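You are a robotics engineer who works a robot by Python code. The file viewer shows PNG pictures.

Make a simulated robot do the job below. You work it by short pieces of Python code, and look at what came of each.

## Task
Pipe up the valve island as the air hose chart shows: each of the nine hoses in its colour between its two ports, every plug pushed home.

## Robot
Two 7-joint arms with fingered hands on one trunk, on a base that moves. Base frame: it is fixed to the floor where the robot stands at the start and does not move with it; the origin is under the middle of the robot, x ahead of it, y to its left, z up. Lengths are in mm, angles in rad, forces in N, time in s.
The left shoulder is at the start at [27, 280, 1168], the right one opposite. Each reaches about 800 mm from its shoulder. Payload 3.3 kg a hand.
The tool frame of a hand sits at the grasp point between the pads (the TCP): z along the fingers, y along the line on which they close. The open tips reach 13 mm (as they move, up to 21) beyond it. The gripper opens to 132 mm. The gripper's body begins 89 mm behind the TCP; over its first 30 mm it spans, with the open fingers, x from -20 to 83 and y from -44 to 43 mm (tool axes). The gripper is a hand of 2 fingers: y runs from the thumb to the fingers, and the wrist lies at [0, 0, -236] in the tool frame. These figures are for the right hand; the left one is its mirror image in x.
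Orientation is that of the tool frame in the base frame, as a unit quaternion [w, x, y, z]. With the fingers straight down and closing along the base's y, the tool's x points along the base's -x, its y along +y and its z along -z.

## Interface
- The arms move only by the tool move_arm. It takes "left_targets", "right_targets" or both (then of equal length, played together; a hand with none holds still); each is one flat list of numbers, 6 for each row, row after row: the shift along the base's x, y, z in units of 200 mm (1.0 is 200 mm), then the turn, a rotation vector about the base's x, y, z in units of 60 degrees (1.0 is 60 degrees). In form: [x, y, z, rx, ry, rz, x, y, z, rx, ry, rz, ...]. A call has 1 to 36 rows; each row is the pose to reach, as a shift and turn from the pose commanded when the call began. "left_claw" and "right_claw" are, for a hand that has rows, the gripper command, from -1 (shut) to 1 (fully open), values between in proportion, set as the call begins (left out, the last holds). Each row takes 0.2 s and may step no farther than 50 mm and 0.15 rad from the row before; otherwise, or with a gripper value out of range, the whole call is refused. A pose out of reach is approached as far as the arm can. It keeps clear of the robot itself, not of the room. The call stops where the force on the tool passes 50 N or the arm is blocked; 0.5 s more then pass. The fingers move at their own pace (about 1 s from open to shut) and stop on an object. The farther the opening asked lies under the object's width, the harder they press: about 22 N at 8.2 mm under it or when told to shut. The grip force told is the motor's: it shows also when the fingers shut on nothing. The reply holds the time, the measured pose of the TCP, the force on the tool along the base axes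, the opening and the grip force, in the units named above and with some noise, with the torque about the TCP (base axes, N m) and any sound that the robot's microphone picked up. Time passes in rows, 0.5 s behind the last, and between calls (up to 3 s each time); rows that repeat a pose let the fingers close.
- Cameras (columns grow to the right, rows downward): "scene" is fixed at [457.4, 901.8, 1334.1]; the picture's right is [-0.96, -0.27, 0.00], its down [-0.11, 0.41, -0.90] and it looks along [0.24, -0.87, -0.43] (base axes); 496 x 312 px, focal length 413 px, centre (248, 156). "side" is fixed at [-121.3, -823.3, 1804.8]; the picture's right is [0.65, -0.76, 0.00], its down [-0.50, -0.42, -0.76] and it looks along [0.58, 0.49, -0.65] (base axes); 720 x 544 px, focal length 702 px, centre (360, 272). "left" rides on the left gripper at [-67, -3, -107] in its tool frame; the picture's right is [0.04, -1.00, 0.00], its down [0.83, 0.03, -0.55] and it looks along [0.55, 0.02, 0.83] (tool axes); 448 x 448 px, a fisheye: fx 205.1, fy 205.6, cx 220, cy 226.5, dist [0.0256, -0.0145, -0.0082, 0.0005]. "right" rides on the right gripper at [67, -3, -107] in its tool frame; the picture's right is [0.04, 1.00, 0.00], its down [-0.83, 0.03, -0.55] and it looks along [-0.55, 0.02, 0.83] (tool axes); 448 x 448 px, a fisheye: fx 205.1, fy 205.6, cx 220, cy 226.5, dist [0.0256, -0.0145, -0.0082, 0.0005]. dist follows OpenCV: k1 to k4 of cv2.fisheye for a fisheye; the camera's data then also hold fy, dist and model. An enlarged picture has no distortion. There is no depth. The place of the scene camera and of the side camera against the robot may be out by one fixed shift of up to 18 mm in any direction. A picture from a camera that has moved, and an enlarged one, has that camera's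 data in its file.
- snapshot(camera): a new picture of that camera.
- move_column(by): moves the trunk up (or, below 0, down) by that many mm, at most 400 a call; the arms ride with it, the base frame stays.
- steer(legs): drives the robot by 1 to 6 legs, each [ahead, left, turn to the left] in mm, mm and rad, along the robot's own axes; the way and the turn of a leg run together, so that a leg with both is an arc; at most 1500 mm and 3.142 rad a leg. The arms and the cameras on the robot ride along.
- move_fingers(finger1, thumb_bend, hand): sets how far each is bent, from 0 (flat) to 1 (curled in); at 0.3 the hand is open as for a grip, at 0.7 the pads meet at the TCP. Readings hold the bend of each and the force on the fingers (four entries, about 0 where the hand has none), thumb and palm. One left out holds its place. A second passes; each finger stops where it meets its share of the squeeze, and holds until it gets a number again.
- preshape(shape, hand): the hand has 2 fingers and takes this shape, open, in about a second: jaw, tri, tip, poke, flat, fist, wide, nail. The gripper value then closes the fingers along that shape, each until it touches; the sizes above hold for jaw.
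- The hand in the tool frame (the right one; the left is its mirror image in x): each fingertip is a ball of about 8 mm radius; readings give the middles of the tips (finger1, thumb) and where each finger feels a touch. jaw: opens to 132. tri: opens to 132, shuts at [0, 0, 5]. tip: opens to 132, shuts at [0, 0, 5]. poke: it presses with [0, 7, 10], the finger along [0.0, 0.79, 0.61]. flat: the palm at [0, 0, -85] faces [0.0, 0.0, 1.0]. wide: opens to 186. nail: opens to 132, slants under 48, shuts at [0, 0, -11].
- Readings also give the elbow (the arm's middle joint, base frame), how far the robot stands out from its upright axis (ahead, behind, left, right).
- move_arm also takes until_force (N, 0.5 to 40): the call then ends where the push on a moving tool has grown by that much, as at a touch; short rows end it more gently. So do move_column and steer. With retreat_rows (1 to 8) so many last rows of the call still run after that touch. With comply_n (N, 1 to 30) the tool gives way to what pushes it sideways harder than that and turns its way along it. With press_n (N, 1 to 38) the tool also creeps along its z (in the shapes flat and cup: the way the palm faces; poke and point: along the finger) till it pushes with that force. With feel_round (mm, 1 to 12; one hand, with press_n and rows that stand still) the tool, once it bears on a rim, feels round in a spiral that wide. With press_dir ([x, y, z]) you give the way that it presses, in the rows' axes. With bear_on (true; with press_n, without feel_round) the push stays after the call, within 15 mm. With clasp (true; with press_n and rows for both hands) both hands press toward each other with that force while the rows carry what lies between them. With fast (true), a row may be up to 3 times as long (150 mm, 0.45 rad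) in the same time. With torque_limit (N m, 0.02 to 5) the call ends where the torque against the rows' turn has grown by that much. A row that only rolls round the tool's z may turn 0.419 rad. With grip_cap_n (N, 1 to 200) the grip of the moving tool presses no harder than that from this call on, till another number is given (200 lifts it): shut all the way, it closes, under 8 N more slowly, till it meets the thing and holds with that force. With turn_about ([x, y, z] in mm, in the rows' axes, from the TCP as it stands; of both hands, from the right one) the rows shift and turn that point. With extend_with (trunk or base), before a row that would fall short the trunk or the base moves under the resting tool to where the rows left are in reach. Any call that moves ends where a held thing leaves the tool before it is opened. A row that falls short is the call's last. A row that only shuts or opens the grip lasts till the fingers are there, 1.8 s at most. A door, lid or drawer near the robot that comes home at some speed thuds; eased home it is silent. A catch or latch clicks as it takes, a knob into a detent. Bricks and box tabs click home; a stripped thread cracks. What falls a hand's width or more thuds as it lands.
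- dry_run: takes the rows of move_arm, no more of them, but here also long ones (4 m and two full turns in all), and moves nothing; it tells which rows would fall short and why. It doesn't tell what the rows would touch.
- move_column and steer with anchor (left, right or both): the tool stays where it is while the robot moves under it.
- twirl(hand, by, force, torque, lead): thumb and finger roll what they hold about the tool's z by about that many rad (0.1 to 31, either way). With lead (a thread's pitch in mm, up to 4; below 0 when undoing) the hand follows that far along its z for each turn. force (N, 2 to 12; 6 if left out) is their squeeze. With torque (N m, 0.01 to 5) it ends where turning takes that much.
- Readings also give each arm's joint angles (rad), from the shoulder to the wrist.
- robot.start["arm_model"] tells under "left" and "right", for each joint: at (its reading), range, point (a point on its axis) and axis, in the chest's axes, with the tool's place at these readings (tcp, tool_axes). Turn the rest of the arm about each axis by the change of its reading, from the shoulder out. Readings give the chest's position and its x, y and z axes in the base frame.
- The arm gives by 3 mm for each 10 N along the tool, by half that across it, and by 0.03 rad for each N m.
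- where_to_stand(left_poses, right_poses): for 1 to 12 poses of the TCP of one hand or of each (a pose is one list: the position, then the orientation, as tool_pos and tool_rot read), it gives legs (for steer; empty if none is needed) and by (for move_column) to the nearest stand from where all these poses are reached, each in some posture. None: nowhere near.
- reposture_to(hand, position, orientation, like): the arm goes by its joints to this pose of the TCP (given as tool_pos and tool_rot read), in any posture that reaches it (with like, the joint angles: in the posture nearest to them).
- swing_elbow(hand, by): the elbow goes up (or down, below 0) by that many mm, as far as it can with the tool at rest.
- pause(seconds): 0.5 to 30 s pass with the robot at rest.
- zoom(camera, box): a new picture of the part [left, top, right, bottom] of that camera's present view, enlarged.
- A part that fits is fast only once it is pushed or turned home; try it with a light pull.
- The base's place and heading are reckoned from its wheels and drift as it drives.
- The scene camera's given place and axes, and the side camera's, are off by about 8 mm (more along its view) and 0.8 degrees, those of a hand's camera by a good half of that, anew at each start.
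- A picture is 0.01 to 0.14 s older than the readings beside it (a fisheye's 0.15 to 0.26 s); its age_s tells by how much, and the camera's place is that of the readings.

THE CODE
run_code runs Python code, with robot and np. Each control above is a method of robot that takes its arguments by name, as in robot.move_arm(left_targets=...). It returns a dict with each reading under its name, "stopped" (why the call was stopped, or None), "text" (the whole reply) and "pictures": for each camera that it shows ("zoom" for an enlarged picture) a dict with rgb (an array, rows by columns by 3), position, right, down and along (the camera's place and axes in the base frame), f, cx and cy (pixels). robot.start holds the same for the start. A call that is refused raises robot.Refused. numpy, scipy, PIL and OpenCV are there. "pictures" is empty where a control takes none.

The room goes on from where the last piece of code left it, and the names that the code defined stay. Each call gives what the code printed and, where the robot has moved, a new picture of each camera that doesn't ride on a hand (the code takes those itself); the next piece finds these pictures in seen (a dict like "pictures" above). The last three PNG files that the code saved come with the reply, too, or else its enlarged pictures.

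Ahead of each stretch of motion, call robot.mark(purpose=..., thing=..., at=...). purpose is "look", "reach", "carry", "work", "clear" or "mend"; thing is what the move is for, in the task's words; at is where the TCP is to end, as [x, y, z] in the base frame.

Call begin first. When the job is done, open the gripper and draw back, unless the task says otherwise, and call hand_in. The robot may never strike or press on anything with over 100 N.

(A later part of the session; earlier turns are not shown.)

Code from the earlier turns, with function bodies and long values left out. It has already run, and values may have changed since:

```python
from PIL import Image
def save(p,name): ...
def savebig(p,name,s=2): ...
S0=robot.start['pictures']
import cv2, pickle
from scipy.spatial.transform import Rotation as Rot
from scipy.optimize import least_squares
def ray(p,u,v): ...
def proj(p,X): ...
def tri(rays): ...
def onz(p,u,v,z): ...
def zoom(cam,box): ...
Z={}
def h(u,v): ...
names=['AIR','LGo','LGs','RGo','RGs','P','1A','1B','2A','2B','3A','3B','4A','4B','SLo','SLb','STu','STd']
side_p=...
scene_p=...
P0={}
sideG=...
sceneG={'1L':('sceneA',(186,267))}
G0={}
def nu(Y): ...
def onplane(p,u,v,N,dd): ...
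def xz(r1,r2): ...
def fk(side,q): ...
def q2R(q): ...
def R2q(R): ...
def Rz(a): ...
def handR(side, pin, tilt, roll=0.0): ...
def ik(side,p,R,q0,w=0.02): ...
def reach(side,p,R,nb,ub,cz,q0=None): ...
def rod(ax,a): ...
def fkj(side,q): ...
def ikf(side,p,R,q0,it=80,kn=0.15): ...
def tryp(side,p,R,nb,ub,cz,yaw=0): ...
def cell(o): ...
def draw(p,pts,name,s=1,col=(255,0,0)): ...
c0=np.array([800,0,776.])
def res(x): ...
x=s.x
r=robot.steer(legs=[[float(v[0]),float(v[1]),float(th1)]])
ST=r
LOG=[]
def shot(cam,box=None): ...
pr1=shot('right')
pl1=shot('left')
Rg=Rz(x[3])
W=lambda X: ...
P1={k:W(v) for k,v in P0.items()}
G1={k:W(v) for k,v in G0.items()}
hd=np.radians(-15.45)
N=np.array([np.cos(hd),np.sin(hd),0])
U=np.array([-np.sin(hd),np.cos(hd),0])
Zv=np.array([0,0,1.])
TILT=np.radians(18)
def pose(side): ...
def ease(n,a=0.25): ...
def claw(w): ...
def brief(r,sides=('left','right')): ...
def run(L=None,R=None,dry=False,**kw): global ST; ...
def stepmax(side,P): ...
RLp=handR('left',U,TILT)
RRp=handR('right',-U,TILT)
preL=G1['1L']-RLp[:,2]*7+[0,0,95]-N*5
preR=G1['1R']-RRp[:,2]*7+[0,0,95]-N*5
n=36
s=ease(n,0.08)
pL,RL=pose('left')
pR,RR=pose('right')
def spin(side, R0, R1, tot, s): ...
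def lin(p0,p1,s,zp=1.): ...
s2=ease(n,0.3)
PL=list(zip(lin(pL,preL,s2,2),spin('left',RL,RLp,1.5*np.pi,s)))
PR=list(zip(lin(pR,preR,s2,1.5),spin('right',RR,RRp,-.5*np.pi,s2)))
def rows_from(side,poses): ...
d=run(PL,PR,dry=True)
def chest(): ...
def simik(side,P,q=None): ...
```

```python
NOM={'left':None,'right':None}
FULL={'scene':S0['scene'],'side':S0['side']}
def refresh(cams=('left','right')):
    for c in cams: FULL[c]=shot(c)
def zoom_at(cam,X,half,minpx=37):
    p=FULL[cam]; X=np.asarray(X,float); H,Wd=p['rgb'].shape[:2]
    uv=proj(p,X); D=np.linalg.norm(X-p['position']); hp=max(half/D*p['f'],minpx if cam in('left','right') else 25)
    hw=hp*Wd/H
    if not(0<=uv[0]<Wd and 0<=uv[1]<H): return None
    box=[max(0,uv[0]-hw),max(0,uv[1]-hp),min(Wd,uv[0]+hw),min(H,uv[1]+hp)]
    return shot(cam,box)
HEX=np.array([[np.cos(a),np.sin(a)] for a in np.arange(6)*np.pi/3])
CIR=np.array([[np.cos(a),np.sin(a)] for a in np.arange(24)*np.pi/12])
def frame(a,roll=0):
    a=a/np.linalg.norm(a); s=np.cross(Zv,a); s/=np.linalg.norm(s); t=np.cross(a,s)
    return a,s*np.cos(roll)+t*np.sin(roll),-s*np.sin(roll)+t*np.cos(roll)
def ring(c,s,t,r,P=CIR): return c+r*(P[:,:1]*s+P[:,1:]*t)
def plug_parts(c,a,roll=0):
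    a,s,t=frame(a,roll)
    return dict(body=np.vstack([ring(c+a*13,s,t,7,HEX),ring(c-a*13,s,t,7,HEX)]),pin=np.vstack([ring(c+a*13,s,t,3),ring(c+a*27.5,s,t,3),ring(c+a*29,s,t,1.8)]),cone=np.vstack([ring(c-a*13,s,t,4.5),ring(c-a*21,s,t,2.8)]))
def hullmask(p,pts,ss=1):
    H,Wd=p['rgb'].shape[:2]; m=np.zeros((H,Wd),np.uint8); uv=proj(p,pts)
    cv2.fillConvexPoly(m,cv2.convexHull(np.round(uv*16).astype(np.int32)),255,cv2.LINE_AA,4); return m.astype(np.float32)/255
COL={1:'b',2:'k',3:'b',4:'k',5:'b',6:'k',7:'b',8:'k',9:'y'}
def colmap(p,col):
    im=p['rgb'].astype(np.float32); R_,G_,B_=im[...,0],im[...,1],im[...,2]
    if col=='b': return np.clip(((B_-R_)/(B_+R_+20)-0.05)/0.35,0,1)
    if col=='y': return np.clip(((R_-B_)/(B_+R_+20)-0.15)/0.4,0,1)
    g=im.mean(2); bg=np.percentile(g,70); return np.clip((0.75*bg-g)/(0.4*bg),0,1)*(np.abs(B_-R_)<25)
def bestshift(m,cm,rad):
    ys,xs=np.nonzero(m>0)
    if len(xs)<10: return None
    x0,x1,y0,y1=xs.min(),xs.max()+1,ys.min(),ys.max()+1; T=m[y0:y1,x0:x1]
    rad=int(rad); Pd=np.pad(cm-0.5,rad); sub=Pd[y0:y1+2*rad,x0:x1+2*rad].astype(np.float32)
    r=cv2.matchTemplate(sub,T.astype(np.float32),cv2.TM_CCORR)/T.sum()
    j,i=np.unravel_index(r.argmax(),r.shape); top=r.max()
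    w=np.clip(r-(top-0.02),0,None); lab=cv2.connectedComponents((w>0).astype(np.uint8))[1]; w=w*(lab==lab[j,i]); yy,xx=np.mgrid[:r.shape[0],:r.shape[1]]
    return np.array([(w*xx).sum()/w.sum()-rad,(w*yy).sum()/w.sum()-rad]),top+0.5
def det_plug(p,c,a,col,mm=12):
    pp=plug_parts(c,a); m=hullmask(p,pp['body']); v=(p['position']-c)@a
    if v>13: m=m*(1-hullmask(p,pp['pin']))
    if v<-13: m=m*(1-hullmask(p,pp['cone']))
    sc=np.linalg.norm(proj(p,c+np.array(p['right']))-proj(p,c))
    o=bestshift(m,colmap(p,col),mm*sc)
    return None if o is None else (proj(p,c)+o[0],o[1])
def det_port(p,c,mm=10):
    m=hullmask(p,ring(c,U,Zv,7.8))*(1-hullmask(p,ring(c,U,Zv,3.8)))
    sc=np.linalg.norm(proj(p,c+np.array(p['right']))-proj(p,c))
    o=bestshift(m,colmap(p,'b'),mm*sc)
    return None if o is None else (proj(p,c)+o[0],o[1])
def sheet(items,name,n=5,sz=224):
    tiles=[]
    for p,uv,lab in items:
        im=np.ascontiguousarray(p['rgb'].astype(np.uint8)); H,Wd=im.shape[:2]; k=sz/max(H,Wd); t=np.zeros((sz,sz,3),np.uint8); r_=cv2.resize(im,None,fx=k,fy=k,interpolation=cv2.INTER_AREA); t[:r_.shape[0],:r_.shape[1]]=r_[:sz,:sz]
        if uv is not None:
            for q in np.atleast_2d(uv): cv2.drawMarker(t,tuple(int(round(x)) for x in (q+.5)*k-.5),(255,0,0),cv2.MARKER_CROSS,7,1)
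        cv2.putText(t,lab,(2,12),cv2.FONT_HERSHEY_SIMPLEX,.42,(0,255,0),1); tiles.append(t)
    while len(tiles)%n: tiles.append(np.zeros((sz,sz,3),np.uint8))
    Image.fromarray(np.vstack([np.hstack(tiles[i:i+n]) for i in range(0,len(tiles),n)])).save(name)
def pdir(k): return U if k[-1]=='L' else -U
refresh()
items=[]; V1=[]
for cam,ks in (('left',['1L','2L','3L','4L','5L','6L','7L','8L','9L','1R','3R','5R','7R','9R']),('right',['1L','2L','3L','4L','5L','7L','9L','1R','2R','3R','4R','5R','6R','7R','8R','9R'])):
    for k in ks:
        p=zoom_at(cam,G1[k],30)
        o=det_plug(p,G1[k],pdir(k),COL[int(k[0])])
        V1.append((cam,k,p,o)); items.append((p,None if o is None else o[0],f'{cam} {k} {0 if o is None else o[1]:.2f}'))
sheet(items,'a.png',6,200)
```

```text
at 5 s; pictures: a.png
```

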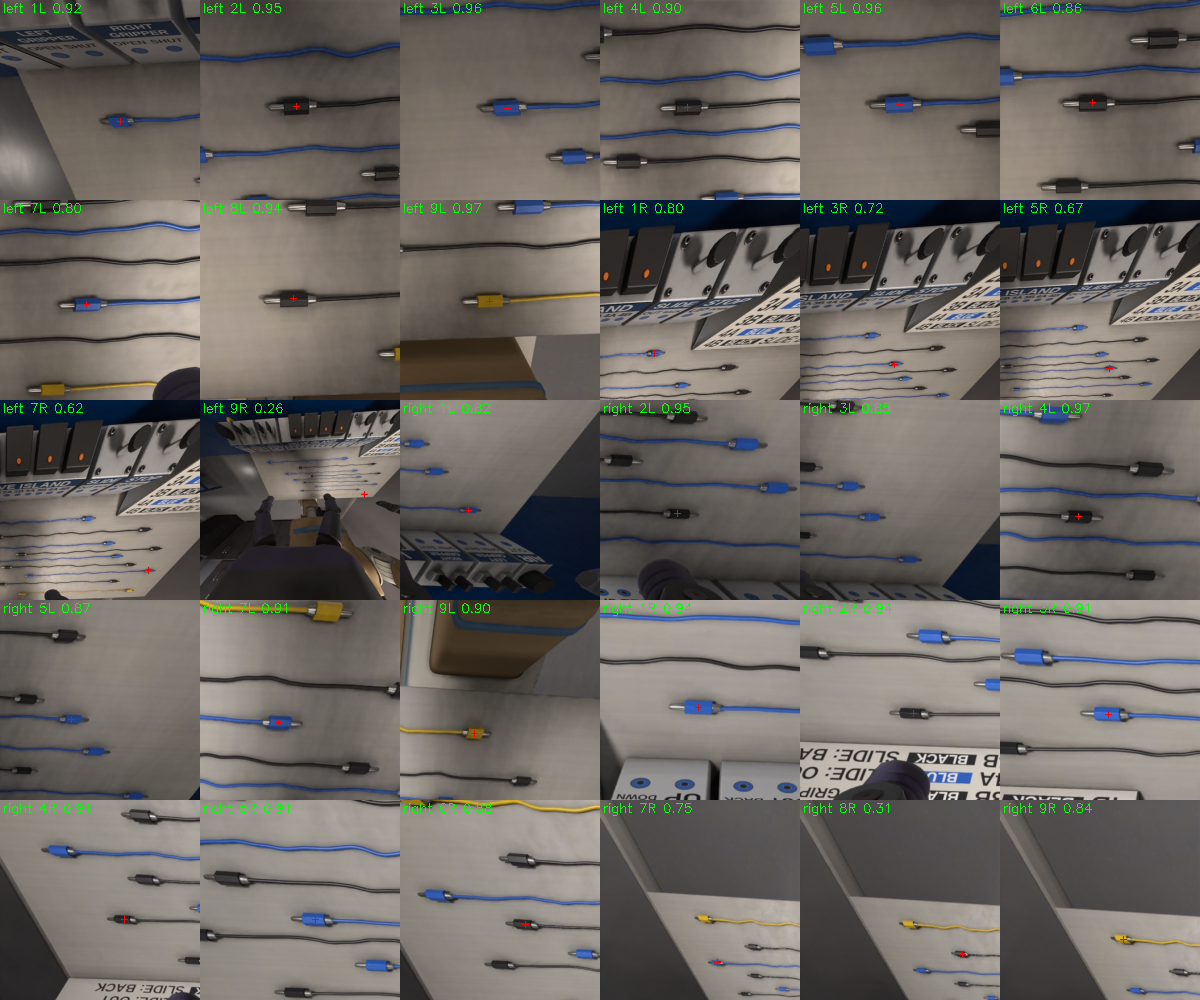

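```python
OBS=[]   # (cam, stand, kind, name, picture, uv, score)
STAND=1
def addplugs(cam,ks,G,half=30,minpx=12,thr=.7):
    it=[]
    for k in ks:
        p=zoom_at(cam,G[k],half,minpx)
        if p is None: continue
        o=det_plug(p,G[k],pdir(k),COL[int(k[0])])
        if o is not None and o[1]>thr: OBS.append((cam,STAND,'plug',k,p,o[0],o[1]))
        it.append((p,None if o is None else o[0],f'{cam} {k} {0 if o is None else o[1]:.2f}'))
    return it
def addports(cam,ks,P,half=25,minpx=12,thr=.6,mm=10):
    it=[]
    for k in ks:
        p=zoom_at(cam,P[k],half,minpx)
        if p is None: continue
        o=det_port(p,P[k],mm)
        if o is not None and o[1]>thr: OBS.append((cam,STAND,'port',k,p,o[0],o[1]))
        it.append((p,None if o is None else o[0],f'{cam} {k} {0 if o is None else o[1]:.2f}'))
    return it
it=addplugs('left',['1L','2L','3L','4L','5L','6L','7L','8L','9L','1R','3R','5R'],G1)+addplugs('right',['1L','2L','3L','4L','5L','7L','9L','1R','2R','3R','4R','5R','6R','7R','8R','9R'],G1)
it+=addports('right',['STd','STu','SLb','SLo','4B','4A','3B','3A','RGs','RGo','LGs','LGo'],P1)
TIPS=[]
def addtips(side):
    p0,R0=pose(side); it=[]
    for t in ST[side+'_fingertips']:
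        X=p0+R0@np.array(t); p=zoom_at(side,X,20,12); TIPS.append((side,p,np.array(t),p0,R0)); it.append((p,proj(p,X),side+' tip'))
    return it
it+=addtips('left')+addtips('right')
sheet(it,'a.png',8,170)
robot.mark(purpose='reach',thing='blue hose for 2A',at=[float(v) for v in preR])
r=run(PL,PR,left_claw=claw(24),right_claw=claw(24)); brief(r)
refresh(); draw(FULL['left'],list(P1.values())+list(G1.values()),'b.png',2); draw(FULL['right'],list(P1.values())+list(G1.values()),'c.png',2)
```

```text
t 13.4 stopped None
left nuz [836.93 624.32 873.5 ] F [ 0.53 -0.79  0.5 ] T [0.01, 0.01, -0.01] w 24.0 g 0.1 tips [[0.2, 20.2, 4.8], [0.4, -20.2, 4.1]] q [1.705, 0.271, -2.14, 0.997, -1.377, 0.147, 2.286]
right nuz [839.11  52.22 871.1 ] F [0.55 0.26 1.  ] T [0.02, -0.01, -0.04] w 24.1 g 0.0 tips [[-0.2, 19.7, 5.1], [0.1, -21.7, 5.1]] q [1.716, -0.147, -2.4, 0.806, -1.279, 0.475, 2.505]
  > left joints allow a turn about the tool's z of: [5.411, -0.698]
  > right joints allow a turn about the tool's z of: [0.698, -5.585]
at 13 s; pictures: scene, side, a.png, b.png, c.png
```

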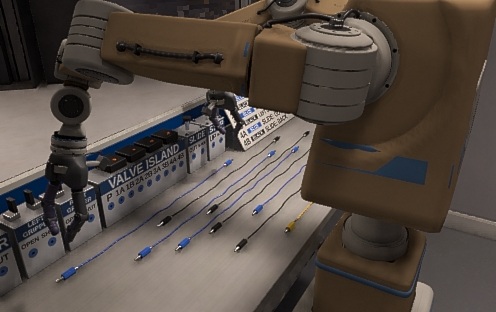

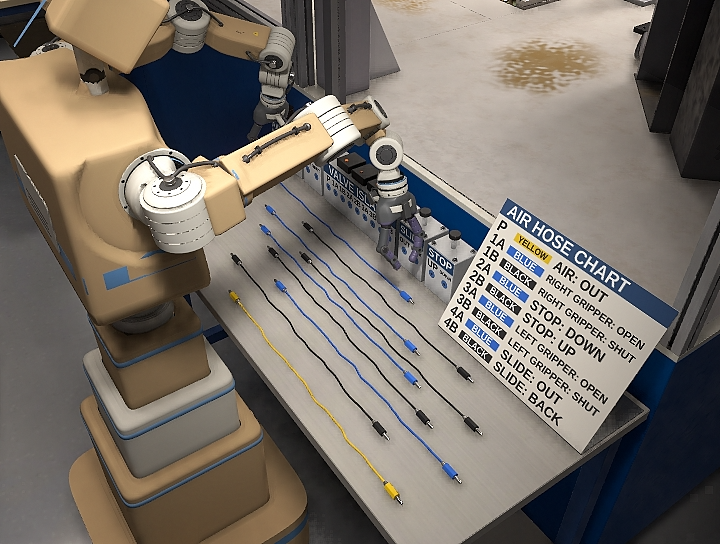

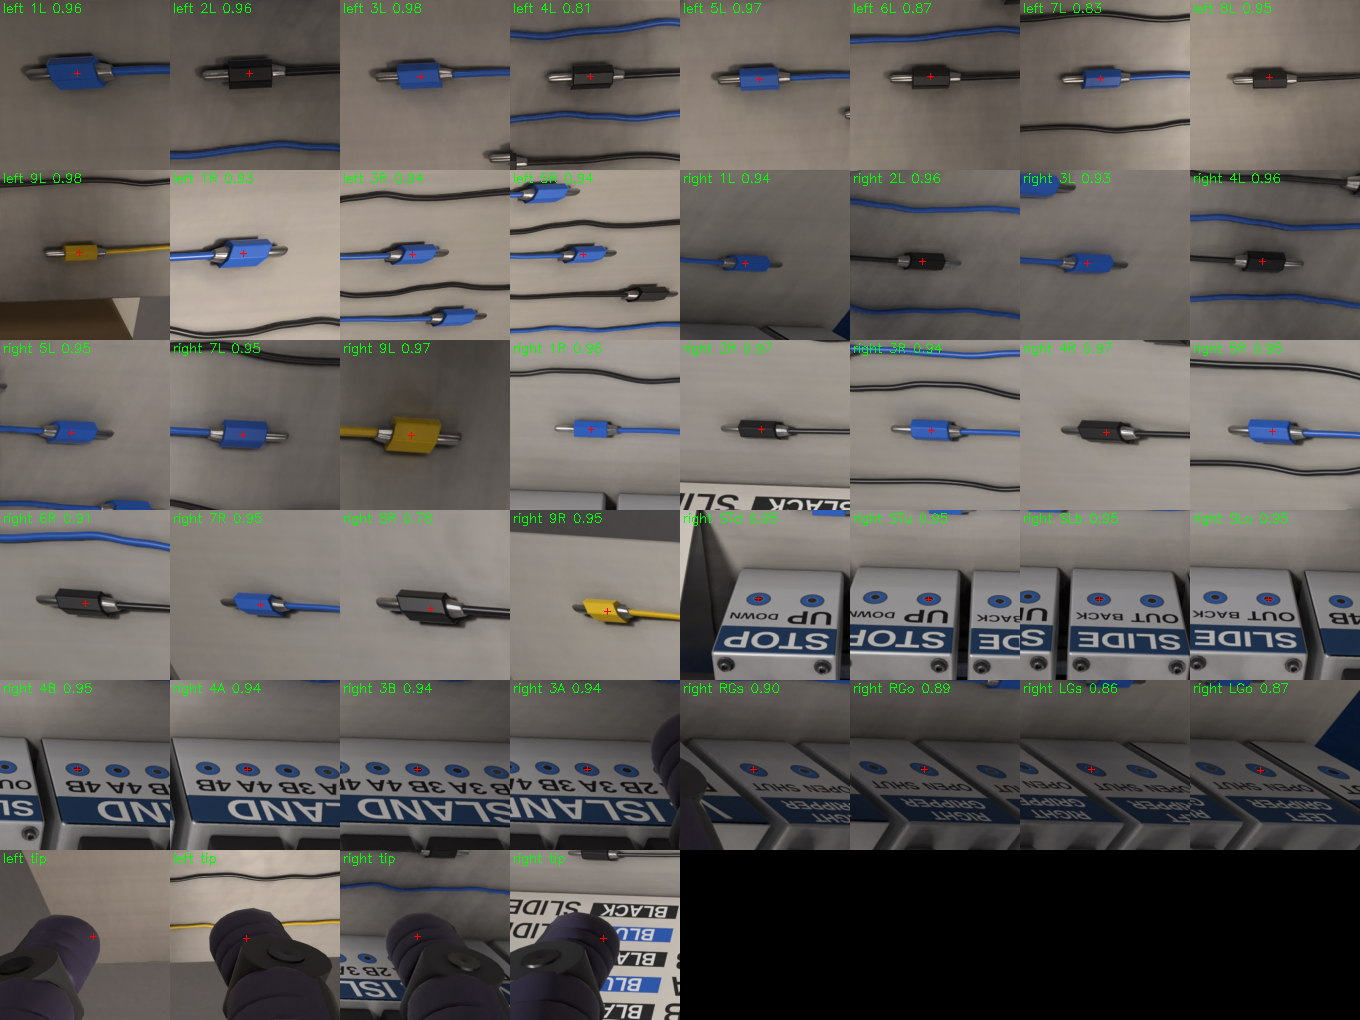

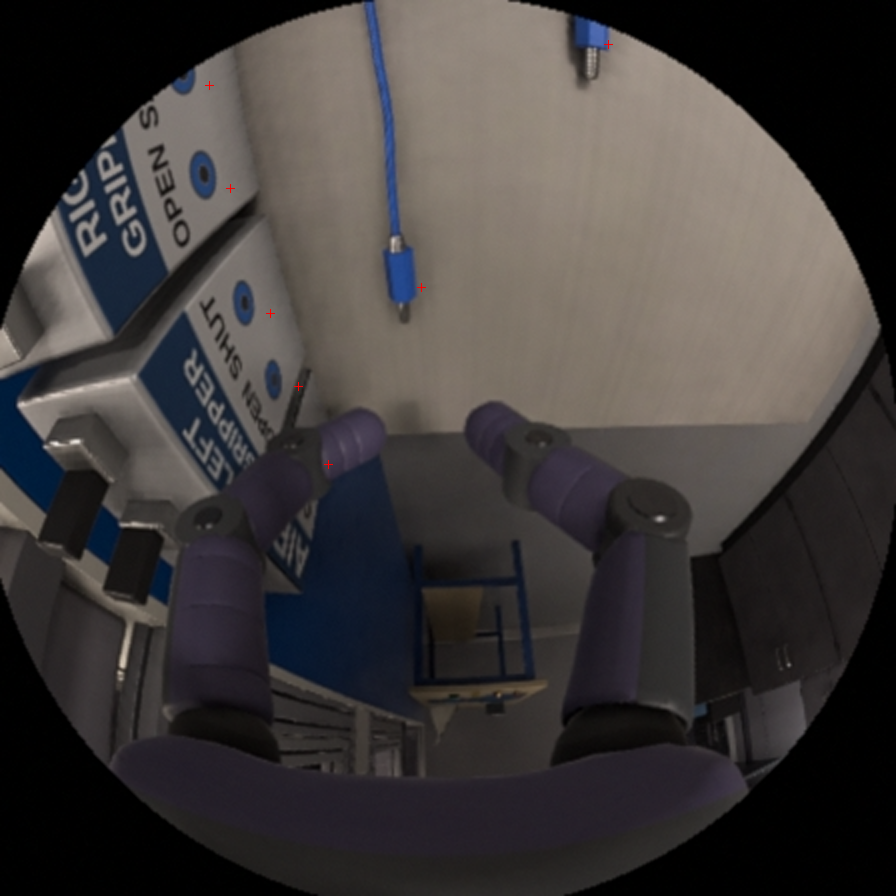

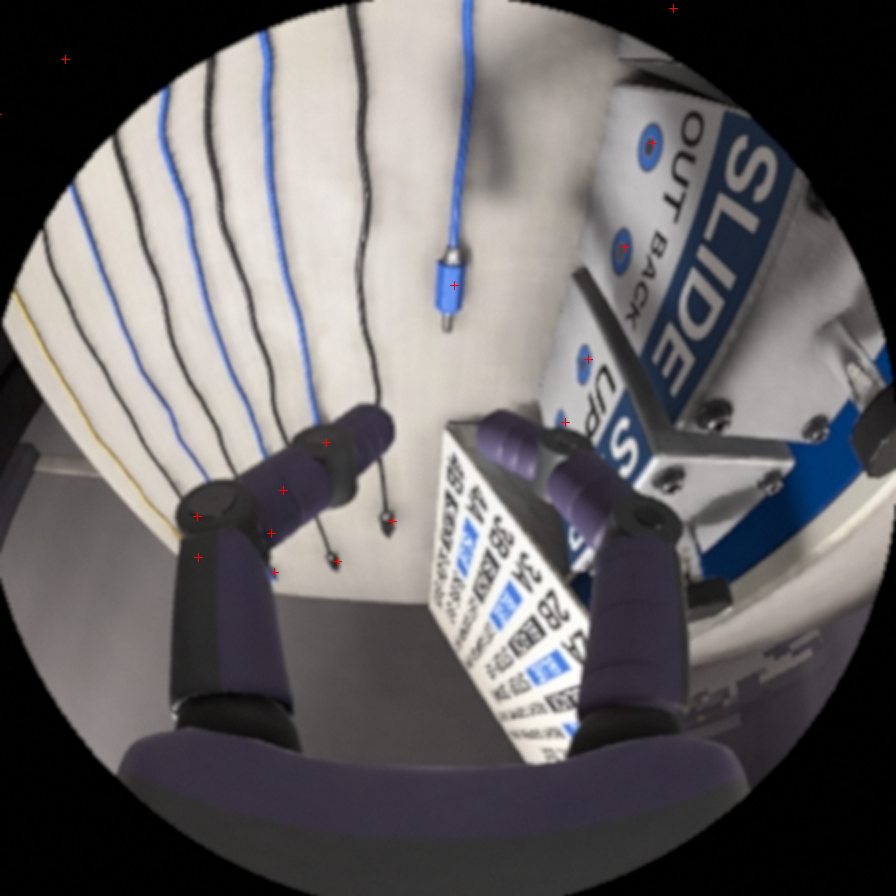

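```python
it=addplugs('left',['1L'],G1,half=35)+addports('left',['LGo','LGs','RGo'],P1,half=28,mm=16)+addplugs('right',['1R','2R','4R'],G1)+addports('right',['SLo','SLb','STu'],P1)
it+=addtips('left')+addtips('right')
sheet(it,'a.png',5,260)
pLh,RLh=pose('left'); pRh,RRh=pose('right')
Z['scL']=zoom_at('scene',pLh-RLh[:,2]*40,80); Z['sdR']=zoom_at('side',pRh-RRh[:,2]*40,90)
savebig(Z['scL'],'b.png'); save(Z['sdR'],'c.png')
```

```text
at 13 s; pictures: a.png, b.png, c.png
```

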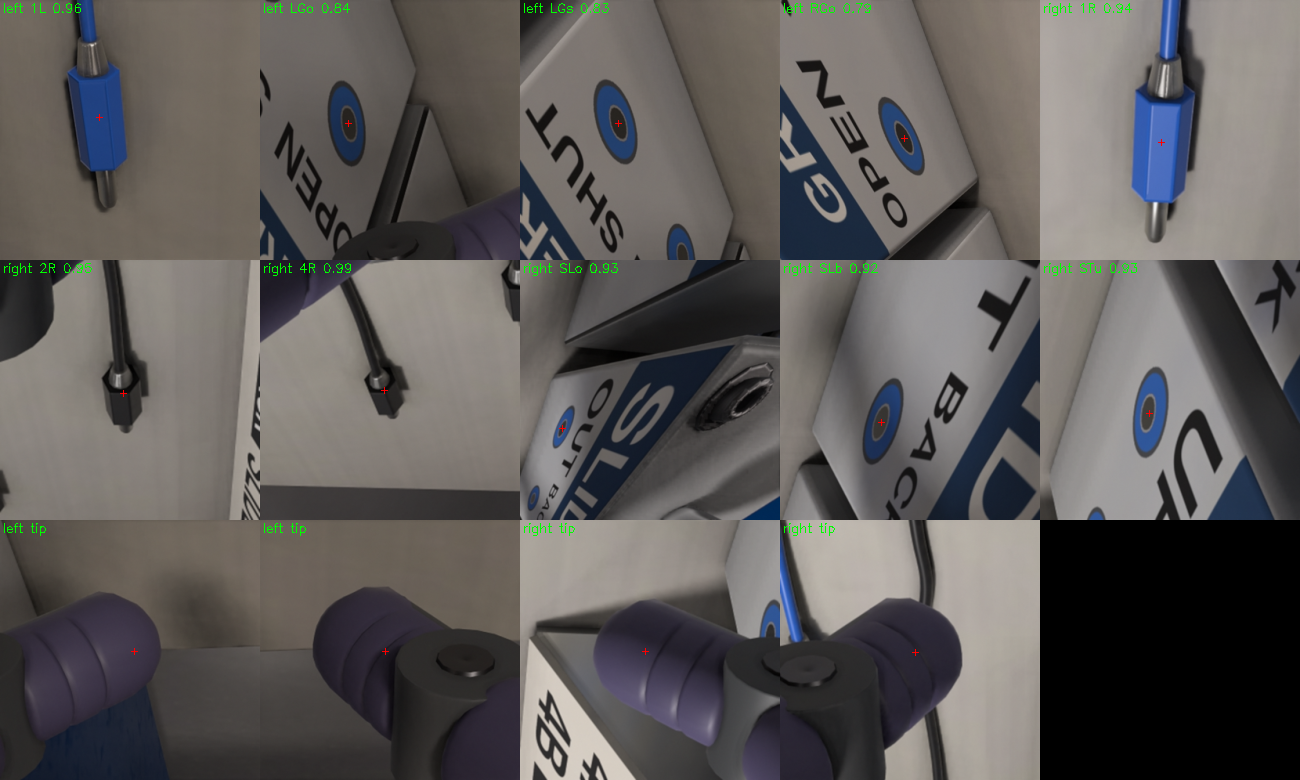

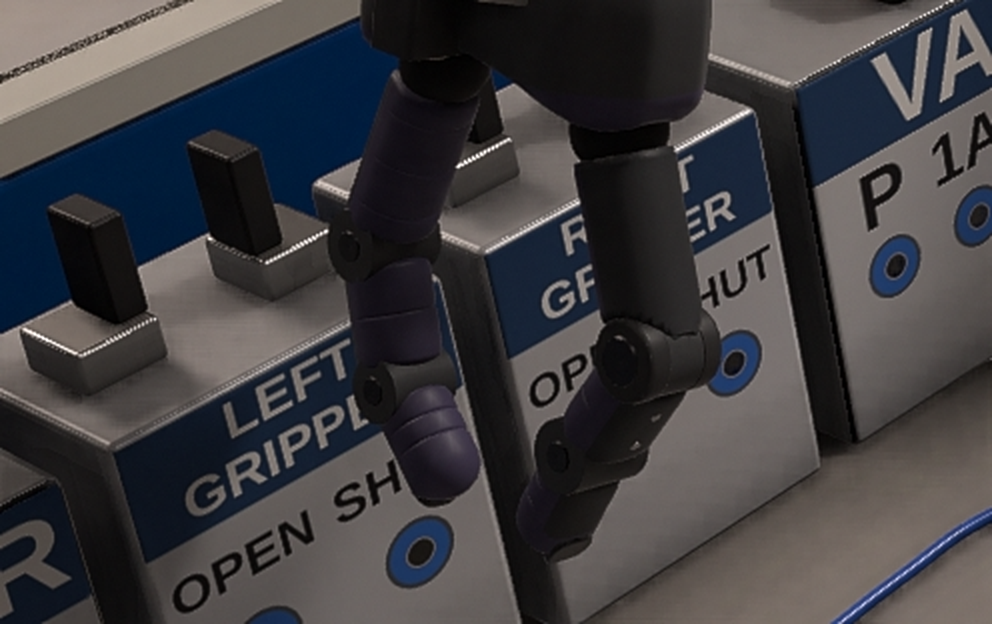

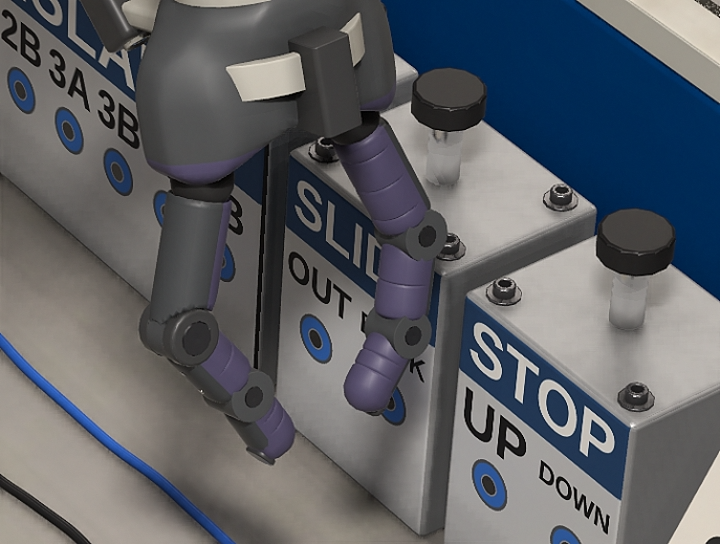

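```python
from scipy.ndimage import map_coordinates, gaussian_filter
def sphere_sil(p,c,rad,ang):
    v=c-p['position']; D=np.linalg.norm(v); v=v/D; e1=np.array(p['right'])-v*(v@p['right']); e1/=np.linalg.norm(e1); e2=np.cross(v,e1)
    cc=c-v*rad*rad/D; rr=rad*np.sqrt(1-rad*rad/D/D)
    return cc+rr*(np.cos(ang)[:,None]*e1+np.sin(ang)[:,None]*e2)
def det_tip(p,c,back,srch=5.):
    # back: a point up the finger; fit the ball's outline on the far side from it
    im=gaussian_filter(p['rgb'].astype(np.float32),(1.5,1.5,0)); pm=(im[...,2]+im[...,0])/2-im[...,1]; pm=pm/(im.mean(2)+20); pm=np.clip((pm-0.02)/0.06,0,1)
    c2=proj(p,c); b=proj(p,back)-c2; a0=np.arctan2(-b[1],-b[0]); ang=a0+np.linspace(-1.35,1.35,40)
    S=proj(p,sphere_sil(p,c,8.,ang)); nn=S-c2; rad=np.linalg.norm(nn,axis=1).mean(); nn/=np.linalg.norm(nn,axis=1)[:,None]; sc=rad/8
    g=im.mean(2)
    def score(sh):
        a=S+sh-nn*3; b=S+sh+nn*3; f=lambda m,q: map_coordinates(m,[q[:,1],q[:,0]],order=1,mode='nearest')
        return (np.minimum(np.abs(f(g,a)-f(g,b))/30,1)+(f(pm,S+sh-nn*8)-f(pm,S+sh+nn*8))).mean()
    best=max(((score(np.array([i,j])),i,j) for i in np.arange(-srch*sc,srch*sc,2.) for j in np.arange(-srch*sc,srch*sc,2.)))
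    best=max(((score(np.array([i,j])),i,j) for i in best[1]+np.arange(-2,2.1,.5) for j in best[2]+np.arange(-2,2.1,.5)))
    sh=np.array(best[1:]); return c2+sh,S+sh,best[0]
it=[]; TOBS=[]
for side,p,t,p0,R0 in TIPS:
    c=p0+R0@t; sl=0.0 if abs(t[1])>60 else 0.7
    uv,S,sc=det_tip(p,c,p0+R0@(t+np.array([0,np.sign(t[1])*sl*15,-15]))); it.append((p,np.vstack([uv,S[::4]]),f'{side} {sc:.2f}')); TOBS.append((side,p,c,uv))
sheet(it,'a.png',4,300)
# fixed camera observations from the first enlargements
for nme in names:
    for cam,tab in (('side',side_p),('scene',scene_p)):
        p=Z[tab[nme][0]]; o,d=ray(p,*tab[nme][1]); X=o+d*((P0[nme]-o)@d); o=det_port(p,X,2)
        OBS.append((cam,0,'port',nme,p,o[0],o[1]))
for k in sceneG:
    for cam,tab in (('side',sideG),('scene',sceneG)):
        if k not in tab: continue
        p=Z[tab[k][0]]; o,d=ray(p,*tab[k][1]); X=o+d*((G0[k]-o)@d); o=det_plug(p,X,pdir(k),COL[int(k[0])],3)
        OBS.append((cam,0,'plug',k,p,o[0],o[1]))
def fix(p,dl):
    q=dict(p); M=np.stack([p['right'],p['down'],p['along']],1).astype(float); M=Rot.from_matrix(M).as_matrix()
    q['position']=np.array(p['position'])+M@dl[:3]; M=M@Rot.from_rotvec(np.asarray(dl[3:])/1000).as_matrix(); q['right'],q['down'],q['along']=M.T; return q
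gk=sorted(G1); CAMS=['left','right','scene','side']
def unpack(x):
    dl={c:x[6*i:6*i+6] for i,c in enumerate(CAMS)}; yaw,nb,zp,zg=x[24:28]; n_=np.array([np.cos(yaw/1000),np.sin(yaw/1000),0]); u_=np.array([-n_[1],n_[0],0])
    P={k:n_*nb+u_*x[28+i]+Zv*zp for i,k in enumerate(names)}; G={k:n_*x[46+2*i]+u_*x[47+2*i]+Zv*zg for i,k in enumerate(gk)}
    return dl,P,G,n_,u_
def mmres(q,X,uv):
    o,d=ray(q,*uv); v=X-o; e=v-d*(v@d); return np.array([e@q['right'],e@q['down'],e@q['along']]),np.linalg.norm(v)
def resBA(x):
    dl,P,G,_,_=unpack(x); r=[]
    for cam,st,kind,k,p,uv,sc in OBS:
        e,D=mmres(fix(p,dl[cam]),(P if kind=='port' else G)[k],uv); r.append(e/((0.25+D*.001) if cam in('left','right') else .4)/(1.5 if kind=='plug' and COL[int(k[0])]=='k' else 1))
    for side,p,c,uv in TOBS: r.append(mmres(fix(p,dl[side]),c,uv)[0]/.5)
    for c in CAMS: r.append(dl[c]/(np.array([3,3,3,6,6,6.]) if c in('left','right') else np.array([20,20,20,15,15,15.])))
    return np.concatenate(r)
x0_=np.r_[np.zeros(24),hd*1000,P1['P']@N,P1['P'][2],G1['1L'][2],[P1[k]@U for k in names],np.ravel([[G1[k]@N,G1[k]@U] for k in gk])]
s=least_squares(resBA,x0_,loss='soft_l1'); XB=s.x
DL,P2,G2,N2,U2=unpack(XB); print(DL); print(np.degrees(XB[24]/1000),XB[25:28]); print(XB[28:46]); print({k:XB[46+2*i:48+2*i] for i,k in enumerate(gk)})
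for cam,st,kind,k,p,uv,sc in OBS:
    e,D=mmres(fix(p,DL[cam]),(P2 if kind=='port' else G2)[k],uv)
    if np.linalg.norm(e)>.7: print(cam,k,e,round(D))
print([mmres(fix(p,DL[side]),c,uv)[0] for side,p,c,uv in TOBS])
```

```text
{'left': array([ 3.23, -0.2 ,  5.25, -2.44,  3.35,  6.17]), 'right': array([ 1.06, -0.02,  3.23,  6.  ,  2.5 ,  4.46]), 'scene': array([-19.9 ,   6.05,  12.31,   0.02,  10.59,   7.1 ]), 'side': array([-2.19,  0.28, 17.65,  5.02, 14.95,  5.21])}
-15.858455753915756 [904.42 811.95 768.19]
[714.44 653.65 611.59 555.72 513.93 456.36 424.23 392.22 360.09 328.48 296.39 264.51 232.61 200.71 142.75 100.81  45.02   3.03]
{'1L': array([844.79, 628.57]), '1R': array([844.94,  55.96]), '2L': array([801.78, 390.28]), '2R': array([ 802.03, -182.65]), '3L': array([761.6 , 504.29]), '3R': array([761.76, -68.53]), '4L': array([735.06, 290.79]), '4R': array([ 732.68, -282.3 ]), '5L': array([710.02, 437.69]), '5R': array([ 710.14, -135.05]), '6L': array([682.79, 352.26]), '6R': array([ 670.44, -221.07]), '7L': array([637.49, 236.58]), '7R': array([ 637.49, -335.97]), '8L': array([599.34, 376.03]), '8R': array([ 590.34, -197.06]), '9L': array([536.99, 261.98]), '9R': array([ 533.08, -310.69])}
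left 6L [-0.15  1.14  0.45] 480
left 8L [0.04 1.5  0.3 ] 505
left 5R [-0.56 -0.48  0.48] 712
right 8R [-0.2  -0.56 -0.62] 545
right 9R [ 0.6  -0.46  0.22] 619
right 2R [-0.21  1.3  -0.25] 383
right 4R [-0.37  1.59 -0.54] 483
[array([-1.1 , -2.77, -0.73]), array([ 0.16, -0.72, -0.15]), array([-0.2 , -1.16,  0.08]), array([ 0.88, -0.36,  0.5 ]), array([-0.69,  0.76, -0.1 ]), array([ 0.62,  0.91, -0.02]), array([-0.72,  0.44,  0.13]), array([-1.56,  0.67, -0.22])]
at 13 s; pictures: a.png
```

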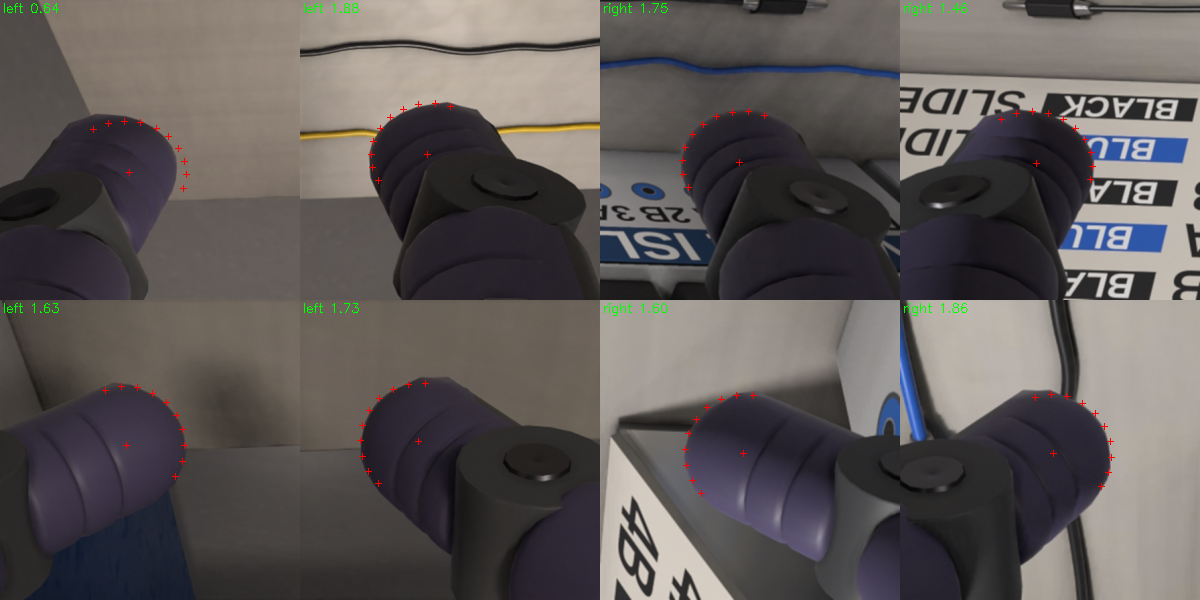

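```python
hd=XB[24]/1000; N,U=N2,U2; NB=XB[25]; ZP=XB[26]; ZT=XB[27]-6.06
def intool(side,p,px,xt):
    p0,R0=pose(side); o,d=ray(fix(p,DL[side]),*px); o=R0.T@(o-p0); d=R0.T@d; return o+d*(xt-o[0])/d[0]
for px in [(207,517),(651,508),(293,443),(539,439)]: print('L',intool('left',FULL['left'],h(*px),-10.5))
for px in [(212,502),(650,520),(325,440),(565,440)]: print('R',intool('right',FULL['right'],h(*px),10.5))
print('hub edge',intool('left',FULL['left'],h(691,512),-10),intool('left',FULL['left'],h(612,497),-10),intool('left',FULL['left'],h(176,525),-10))
print(pose('left')[1].T@N,pose('right')[1].T@N)
```

```text
L [-10.5   46.12 -43.85]
L [-10.5  -47.74 -45.83]
L [-10.5   33.77 -14.81]
L [-10.5  -29.41 -18.05]
R [ 10.5  -49.28 -43.59]
R [ 10.5   45.95 -45.91]
R [ 10.5  -28.97 -17.06]
R [ 10.5   34.34 -13.72]
hub edge [-10.   -56.98 -47.71] [-10.   -40.67 -40.92] [-10.    54.03 -46.19]
[-0.  1. -0.] [-0.01  1.    0.  ]
at 13 s; pictures: none, as the robot has not moved
```

```python
def grasp_pose(side,c,a,hz=8.0,tilt=None,back=0.0):
    R=handR(side,a,TILT if tilt is None else tilt); b=np.array([c[0],c[1],ZT+hz])-a*back
    return b-R[:,2]*5,R
def seg(p0,R0,p1,R1,n,a=0.4):
    v=Rot.from_matrix(R1@R0.T).as_rotvec()
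    return [(p0+(p1-p0)*k,Rot.from_rotvec(v*k).as_matrix()@R0) for k in ease(n,a)]
gL=grasp_pose('left',G2['1L']-N*1.0,U,11); gR=grasp_pose('right',G2['1R']-N*1.0,-U,11)
def down(side,g,n=8):
    p0,R0=pose(side); P=seg(p0,R0,g[0],g[1],n); out=[]
    for i,(p,R) in enumerate(P):
        k=min(1,(i+1)/(n*.6)); out.append((np.r_[(p0+(g[0]-p0)*k)[:2],p[2]],R))
    return out
PL=down('left',gL); PR=down('right',gR)
print(run(PL,PR,dry=True)['text'])
robot.mark(purpose='reach',thing='blue hose for 2A',at=[float(v) for v in gR[0]])
r=run(PL,PR,left_claw=claw(24),right_claw=claw(24)); brief(r)
def bnu(p): return np.array([p@N,p@U,p[2]])
print(bnu(gL[0]),bnu(gR[0]))
refresh()
def pics(side,half=30):
    p0,R0=pose(side); return zoom_at(side,p0+R0[:,2]*5,half,12)
a=pics('left',35); b=pics('right',35)
c=zoom_at('scene',G2['1L'],45); d=zoom_at('side',G2['1R'],45)
def tile(ps,name,H=448):
    ims=[]
    for p in ps:
        im=p['rgb'] if isinstance(p,dict) else p; im=im.astype(np.uint8); ims.append(cv2.resize(im,(int(im.shape[1]*H/im.shape[0]),H),interpolation=cv2.INTER_CUBIC))
    Image.fromarray(np.hstack(ims)).save(name)
tile([a,b],'a.png',600); tile([c,d],'b.png')
```

```text
right hand would fall short: row 5, 6, 7, 8 (row 5: joint 3 at its end (1 is at the shoulder); short by 8.0 mm and 0.0 rad; another posture of the arm reaches the last pose; with extend_with the robot looks for a place from which the rows are in reach)
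left fingertips at the last pose, as now bent (base frame): [[1002.0, 369.0, 772.0], [964.0, 380.0, 773.0]]
right fingertips at the last pose, as now bent (base frame): [[846.0, -182.0, 774.0], [807.0, -170.0, 774.0]]
t 15.5 stopped None
left nuz [845.42 627.82 809.2 ] F [0.62 0.38 0.1 ] T [-0.01, 0.05, -0.02] w 24.0 g 0.1 tips [[0.2, 20.2, 4.8], [0.4, -20.2, 4.1]] q [1.527, 0.147, -2.218, 0.7, -1.257, 0.185, 2.203]
right nuz [843.32  57.02 821.  ] F [-0.32 -0.71 -0.4 ] T [0.02, 0.0, 0.03] w 24.1 g 0.1 tips [[-0.2, 19.7, 5.1], [0.1, -21.7, 5.1]] q [1.51, -0.258, -2.553, 0.468, -1.237, 0.578, 2.414]
  > right hand out of reach, approached as far as the arm can: row 5 (row 5: joint 3 at its end (1 is at the shoulder); short by 13.0 mm and 0.0 rad)
  > left joints allow a turn about the tool's z of: [5.411, -1.222]
  > right joints allow a turn about the tool's z of: [0.698, -5.411]
[843.79 627.03 777.88] [843.94  57.5  777.88]
at 16 s; pictures: scene, side, a.png, b.png
```

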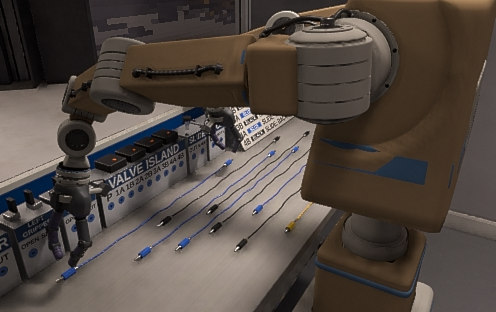

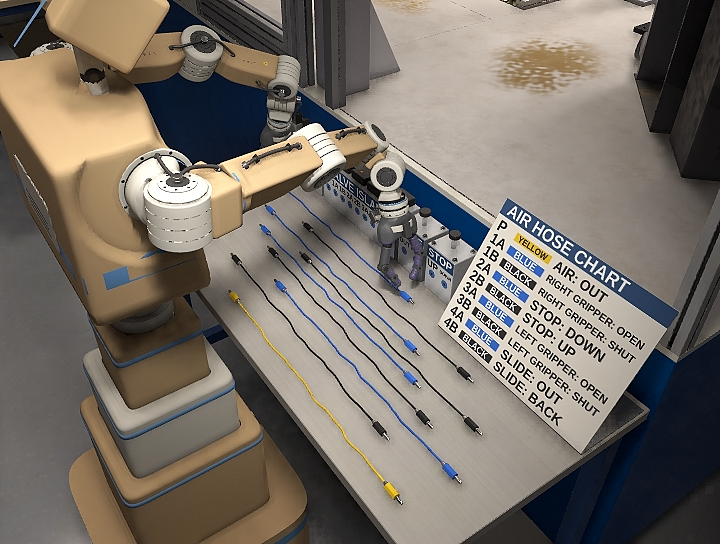

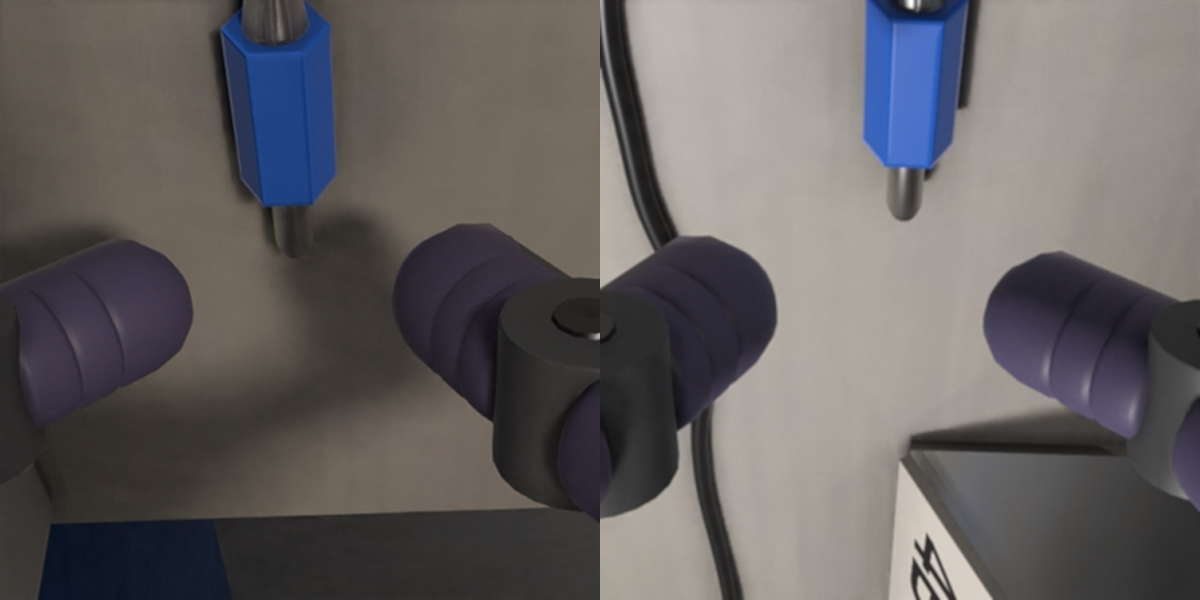

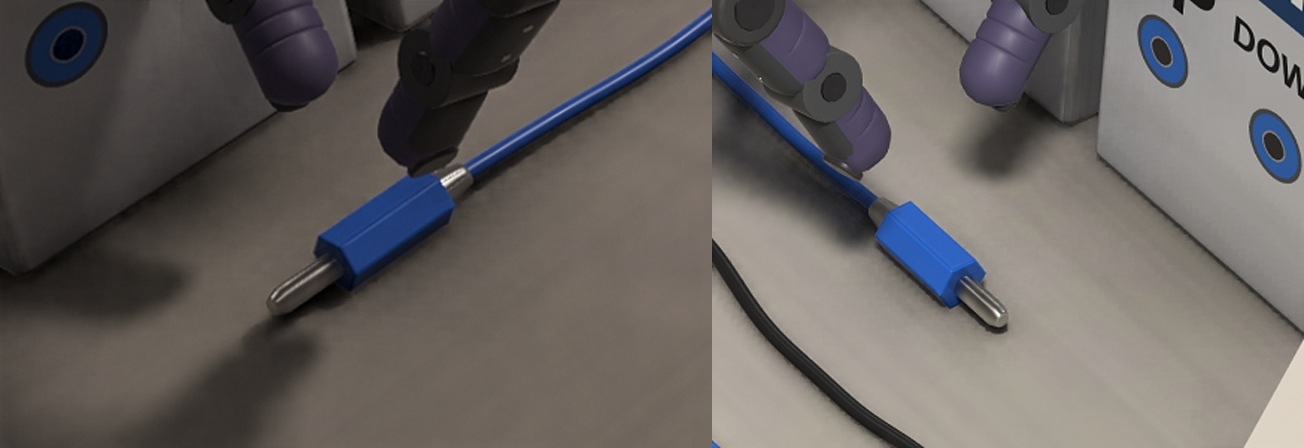

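```python
c,Rc=chest(); print(c)
for dz in (0,-30,-45,-60,-80):
    for sd,g in (('right',gR),('left',gL)):
        q,e,m,el=ikf(sd,Rc.T@(g[0]-[0,0,5]-c-[0,0,dz]),Rc.T@g[1],np.array(ST[sd+'_joint angles']),it=150); print(dz,sd,q,round(e,1),round(m,2))
it=addplugs('left',['1L'],G2,half=35)+addplugs('right',['1R'],G2,half=35)+addports('right',['SLb','STu'],P2)+addports('left',['LGs'],P2,mm=14)
sheet(it,'a.png',5,240)
for cam,st,kind,k,p,uv,sc in OBS[-5:]: print(cam,k,mmres(fix(p,DL[cam]),(P2 if kind=='port' else G2)[k],uv))
```

```text
[ 414.2  174.7 1209.1]
0 right [ 1.42 -0.25 -2.57  0.47 -1.1   0.58  2.52] 34.3 0.0
0 left [ 1.37 -0.01 -2.42  0.35 -1.17  0.4   2.13] 0.0 0.15
-30 right [ 1.49 -0.24 -2.57  0.51 -1.16  0.58  2.48] 15.4 0.0
-30 left [ 1.44  0.08 -2.08  0.43 -1.33  0.11  2.  ] 0.0 0.14
-45 right [ 1.53 -0.24 -2.57  0.53 -1.18  0.6   2.48] 11.6 0.0
-45 left [ 1.49  0.12 -2.09  0.56 -1.34  0.11  2.07] 0.0 0.12
-60 right [ 1.52 -0.27 -2.57  0.44 -1.25  0.62  2.39] 4.6 0.0
-60 left [ 1.55  0.14 -2.13  0.66 -1.35  0.15  2.13] 0.0 0.12
-80 right [ 1.57 -0.25 -2.5   0.46 -1.32  0.57  2.34] 0.0 0.07
-80 left [ 1.62  0.16 -2.18  0.75 -1.35  0.19  2.18] 0.0 0.12
left 1L (array([-0.54, -0.38, -0.12]), np.float64(150.60027754377347))
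right 1R (array([-1.28, -0.66, -0.16]), np.float64(162.9715201450701))
right SLb (array([-0.99, -0.89,  0.33]), np.float64(119.94584084046843))
right STu (array([-1.16,  0.04,  0.51]), np.float64(151.75855405037447))
left LGs (array([-0.61, -0.15, -0.38]), np.float64(126.15109445056405))
at 16 s; pictures: a.png
```

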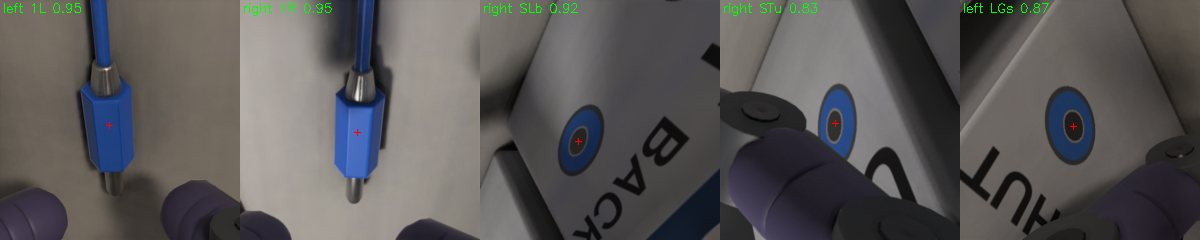

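```python
qs=np.array([1.7,.3,-2.1,1.1,-1.3,.2,2.2]); Rc0=Rot.from_rotvec([0,0.026,0]).as_matrix()
def upb(p,R,cz):
    return ikf('right',Rc0.T@(np.array(p)-np.array([7,0,cz])),Rc0.T@R,qs,it=100)
for cz in (1120,1160):
  print('cz',cz)
  for rl in (-10,0,15):
    print(' ins roll',rl,[cell(upb([893-345,rel,817],handR('right',[1,0,0],TILT,np.radians(rl)),cz)) for rel in (-450,-300,-150,-75,-40,0,50,100)])
  for fw in (490,460,430,400,370,340,300):
    print(' pick',fw,[cell(upb([fw,rel,773],handR('right',[0,-1,0],TILT),cz)) for rel in (-600,-500,-400,-300,-250,-200,-150,-100)])
print(bnu(np.r_[ST['robot x, y, heading'][:2],0]))
```

```text
cz 1120
 ins roll -10 ['0.27', '0.25', '0.21', ' -- ', ' -- ', ' -- ', ' -- ', ' -- ']
 ins roll 0 ['0.31', '0.31', '0.29', '0.25', '0.06', ' -- ', ' -- ', ' -- ']
 ins roll 15 ['0.37', '0.40', '0.41', '0.40', '0.39', '0.26', '0.01', ' -- ']
 pick 490 [' -- ', '0.14', '0.13', '0.12', '0.10', '0.11', ' -- ', ' -- ']
 pick 460 ['0.21', '0.15', '0.14', '0.13', '0.12', '0.11', '0.08', ' -- ']
 pick 430 ['0.16', '0.15', '0.14', '0.13', '0.12', '0.10', '0.09', ' -- ']
 pick 400 ['0.16', '0.14', '0.14', '0.12', '0.10', '0.07', '0.06', '0.06']
 pick 370 ['0.15', '0.13', '0.13', '0.08', '0.00', ' -- ', ' -- ', ' -- ']
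 pick 340 ['0.13', '0.11', '0.12', ' -- ', ' -- ', ' -- ', ' -- ', ' -- ']
 pick 300 ['0.10', '0.09', '0.11', ' -- ', ' -- ', ' -- ', ' -- ', ' -- ']
cz 1160
 ins roll -10 ['0.32', '0.27', '0.21', ' -- ', ' -- ', ' -- ', ' -- ', ' -- ']
 ins roll 0 ['0.36', '0.34', '0.30', '0.24', '0.03', ' -- ', ' -- ', ' -- ']
 ins roll 15 ['0.43', '0.44', '0.43', '0.42', '0.41', '0.24', ' -- ', ' -- ']
 pick 490 [' -- ', '0.20', '0.14', '0.12', '0.11', ' -- ', ' -- ', ' -- ']
 pick 460 ['0.22', '0.17', '0.15', '0.13', '0.12', '0.10', '0.02', ' -- ']
 pick 430 ['0.20', '0.17', '0.16', '0.14', '0.12', '0.11', '0.09', ' -- ']
 pick 400 ['0.21', '0.17', '0.15', '0.13', '0.11', '0.09', '0.07', '0.05']
 pick 370 ['0.20', '0.16', '0.15', '0.11', '0.05', '0.00', '0.00', '0.00']
 pick 340 ['0.19', '0.15', '0.14', '0.00', ' -- ', ' -- ', ' -- ', ' -- ']
 pick 300 ['0.17', '0.13', '0.12', ' -- ', ' -- ', ' -- ', ' -- ', ' -- ']
[343.12 284.49   0.  ]
at 16 s; pictures: none, as the robot has not moved
```

```python
robot.mark(purpose='mend',thing='blue hose for 2A',at=[float(v) for v in pose('right')[0]])
r=robot.move_column(by=-80,anchor='both',until_force=10); ST=r; brief(r); print(r['chest position'])
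gL=grasp_pose('left',G2['1L']-N*1.0,U,11); gR=grasp_pose('right',G2['1R']-N*0.3,-U,11)
PL=down('left',gL,5); PR=down('right',gR,5)
def okdry(L=None,R=None):
    d=run(L,R,dry=True); ok='every row is in reach' in d['text']
    if not ok: print(d['text'])
    return ok
print(okdry([(gL[0]-[0,0,7],gL[1])],[(gR[0]-[0,0,7],gR[1])]))
```

```text
t 21.0 stopped None
left nuz [841.83 628.36 809.6 ] F [ 0.17  0.15 -0.1 ] T [-0.02, 0.0, -0.01] w 24.0 g 0.0 tips [[0.2, 20.2, 4.8], [0.4, -20.2, 4.1]] q [1.772, 0.244, -2.169, 0.977, -1.389, 0.194, 2.279]
right nuz [842.43  58.32 821.7 ] F [-0.62 -1.11  0.  ] T [-0.02, 0.01, -0.05] w 24.1 g 0.1 tips [[-0.2, 19.7, 5.1], [0.1, -21.7, 5.1]] q [1.784, -0.127, -2.292, 0.789, -1.405, 0.436, 2.429]
[418.9, 172.3, 1129.5]
True
at 21 s; pictures: scene, side
```

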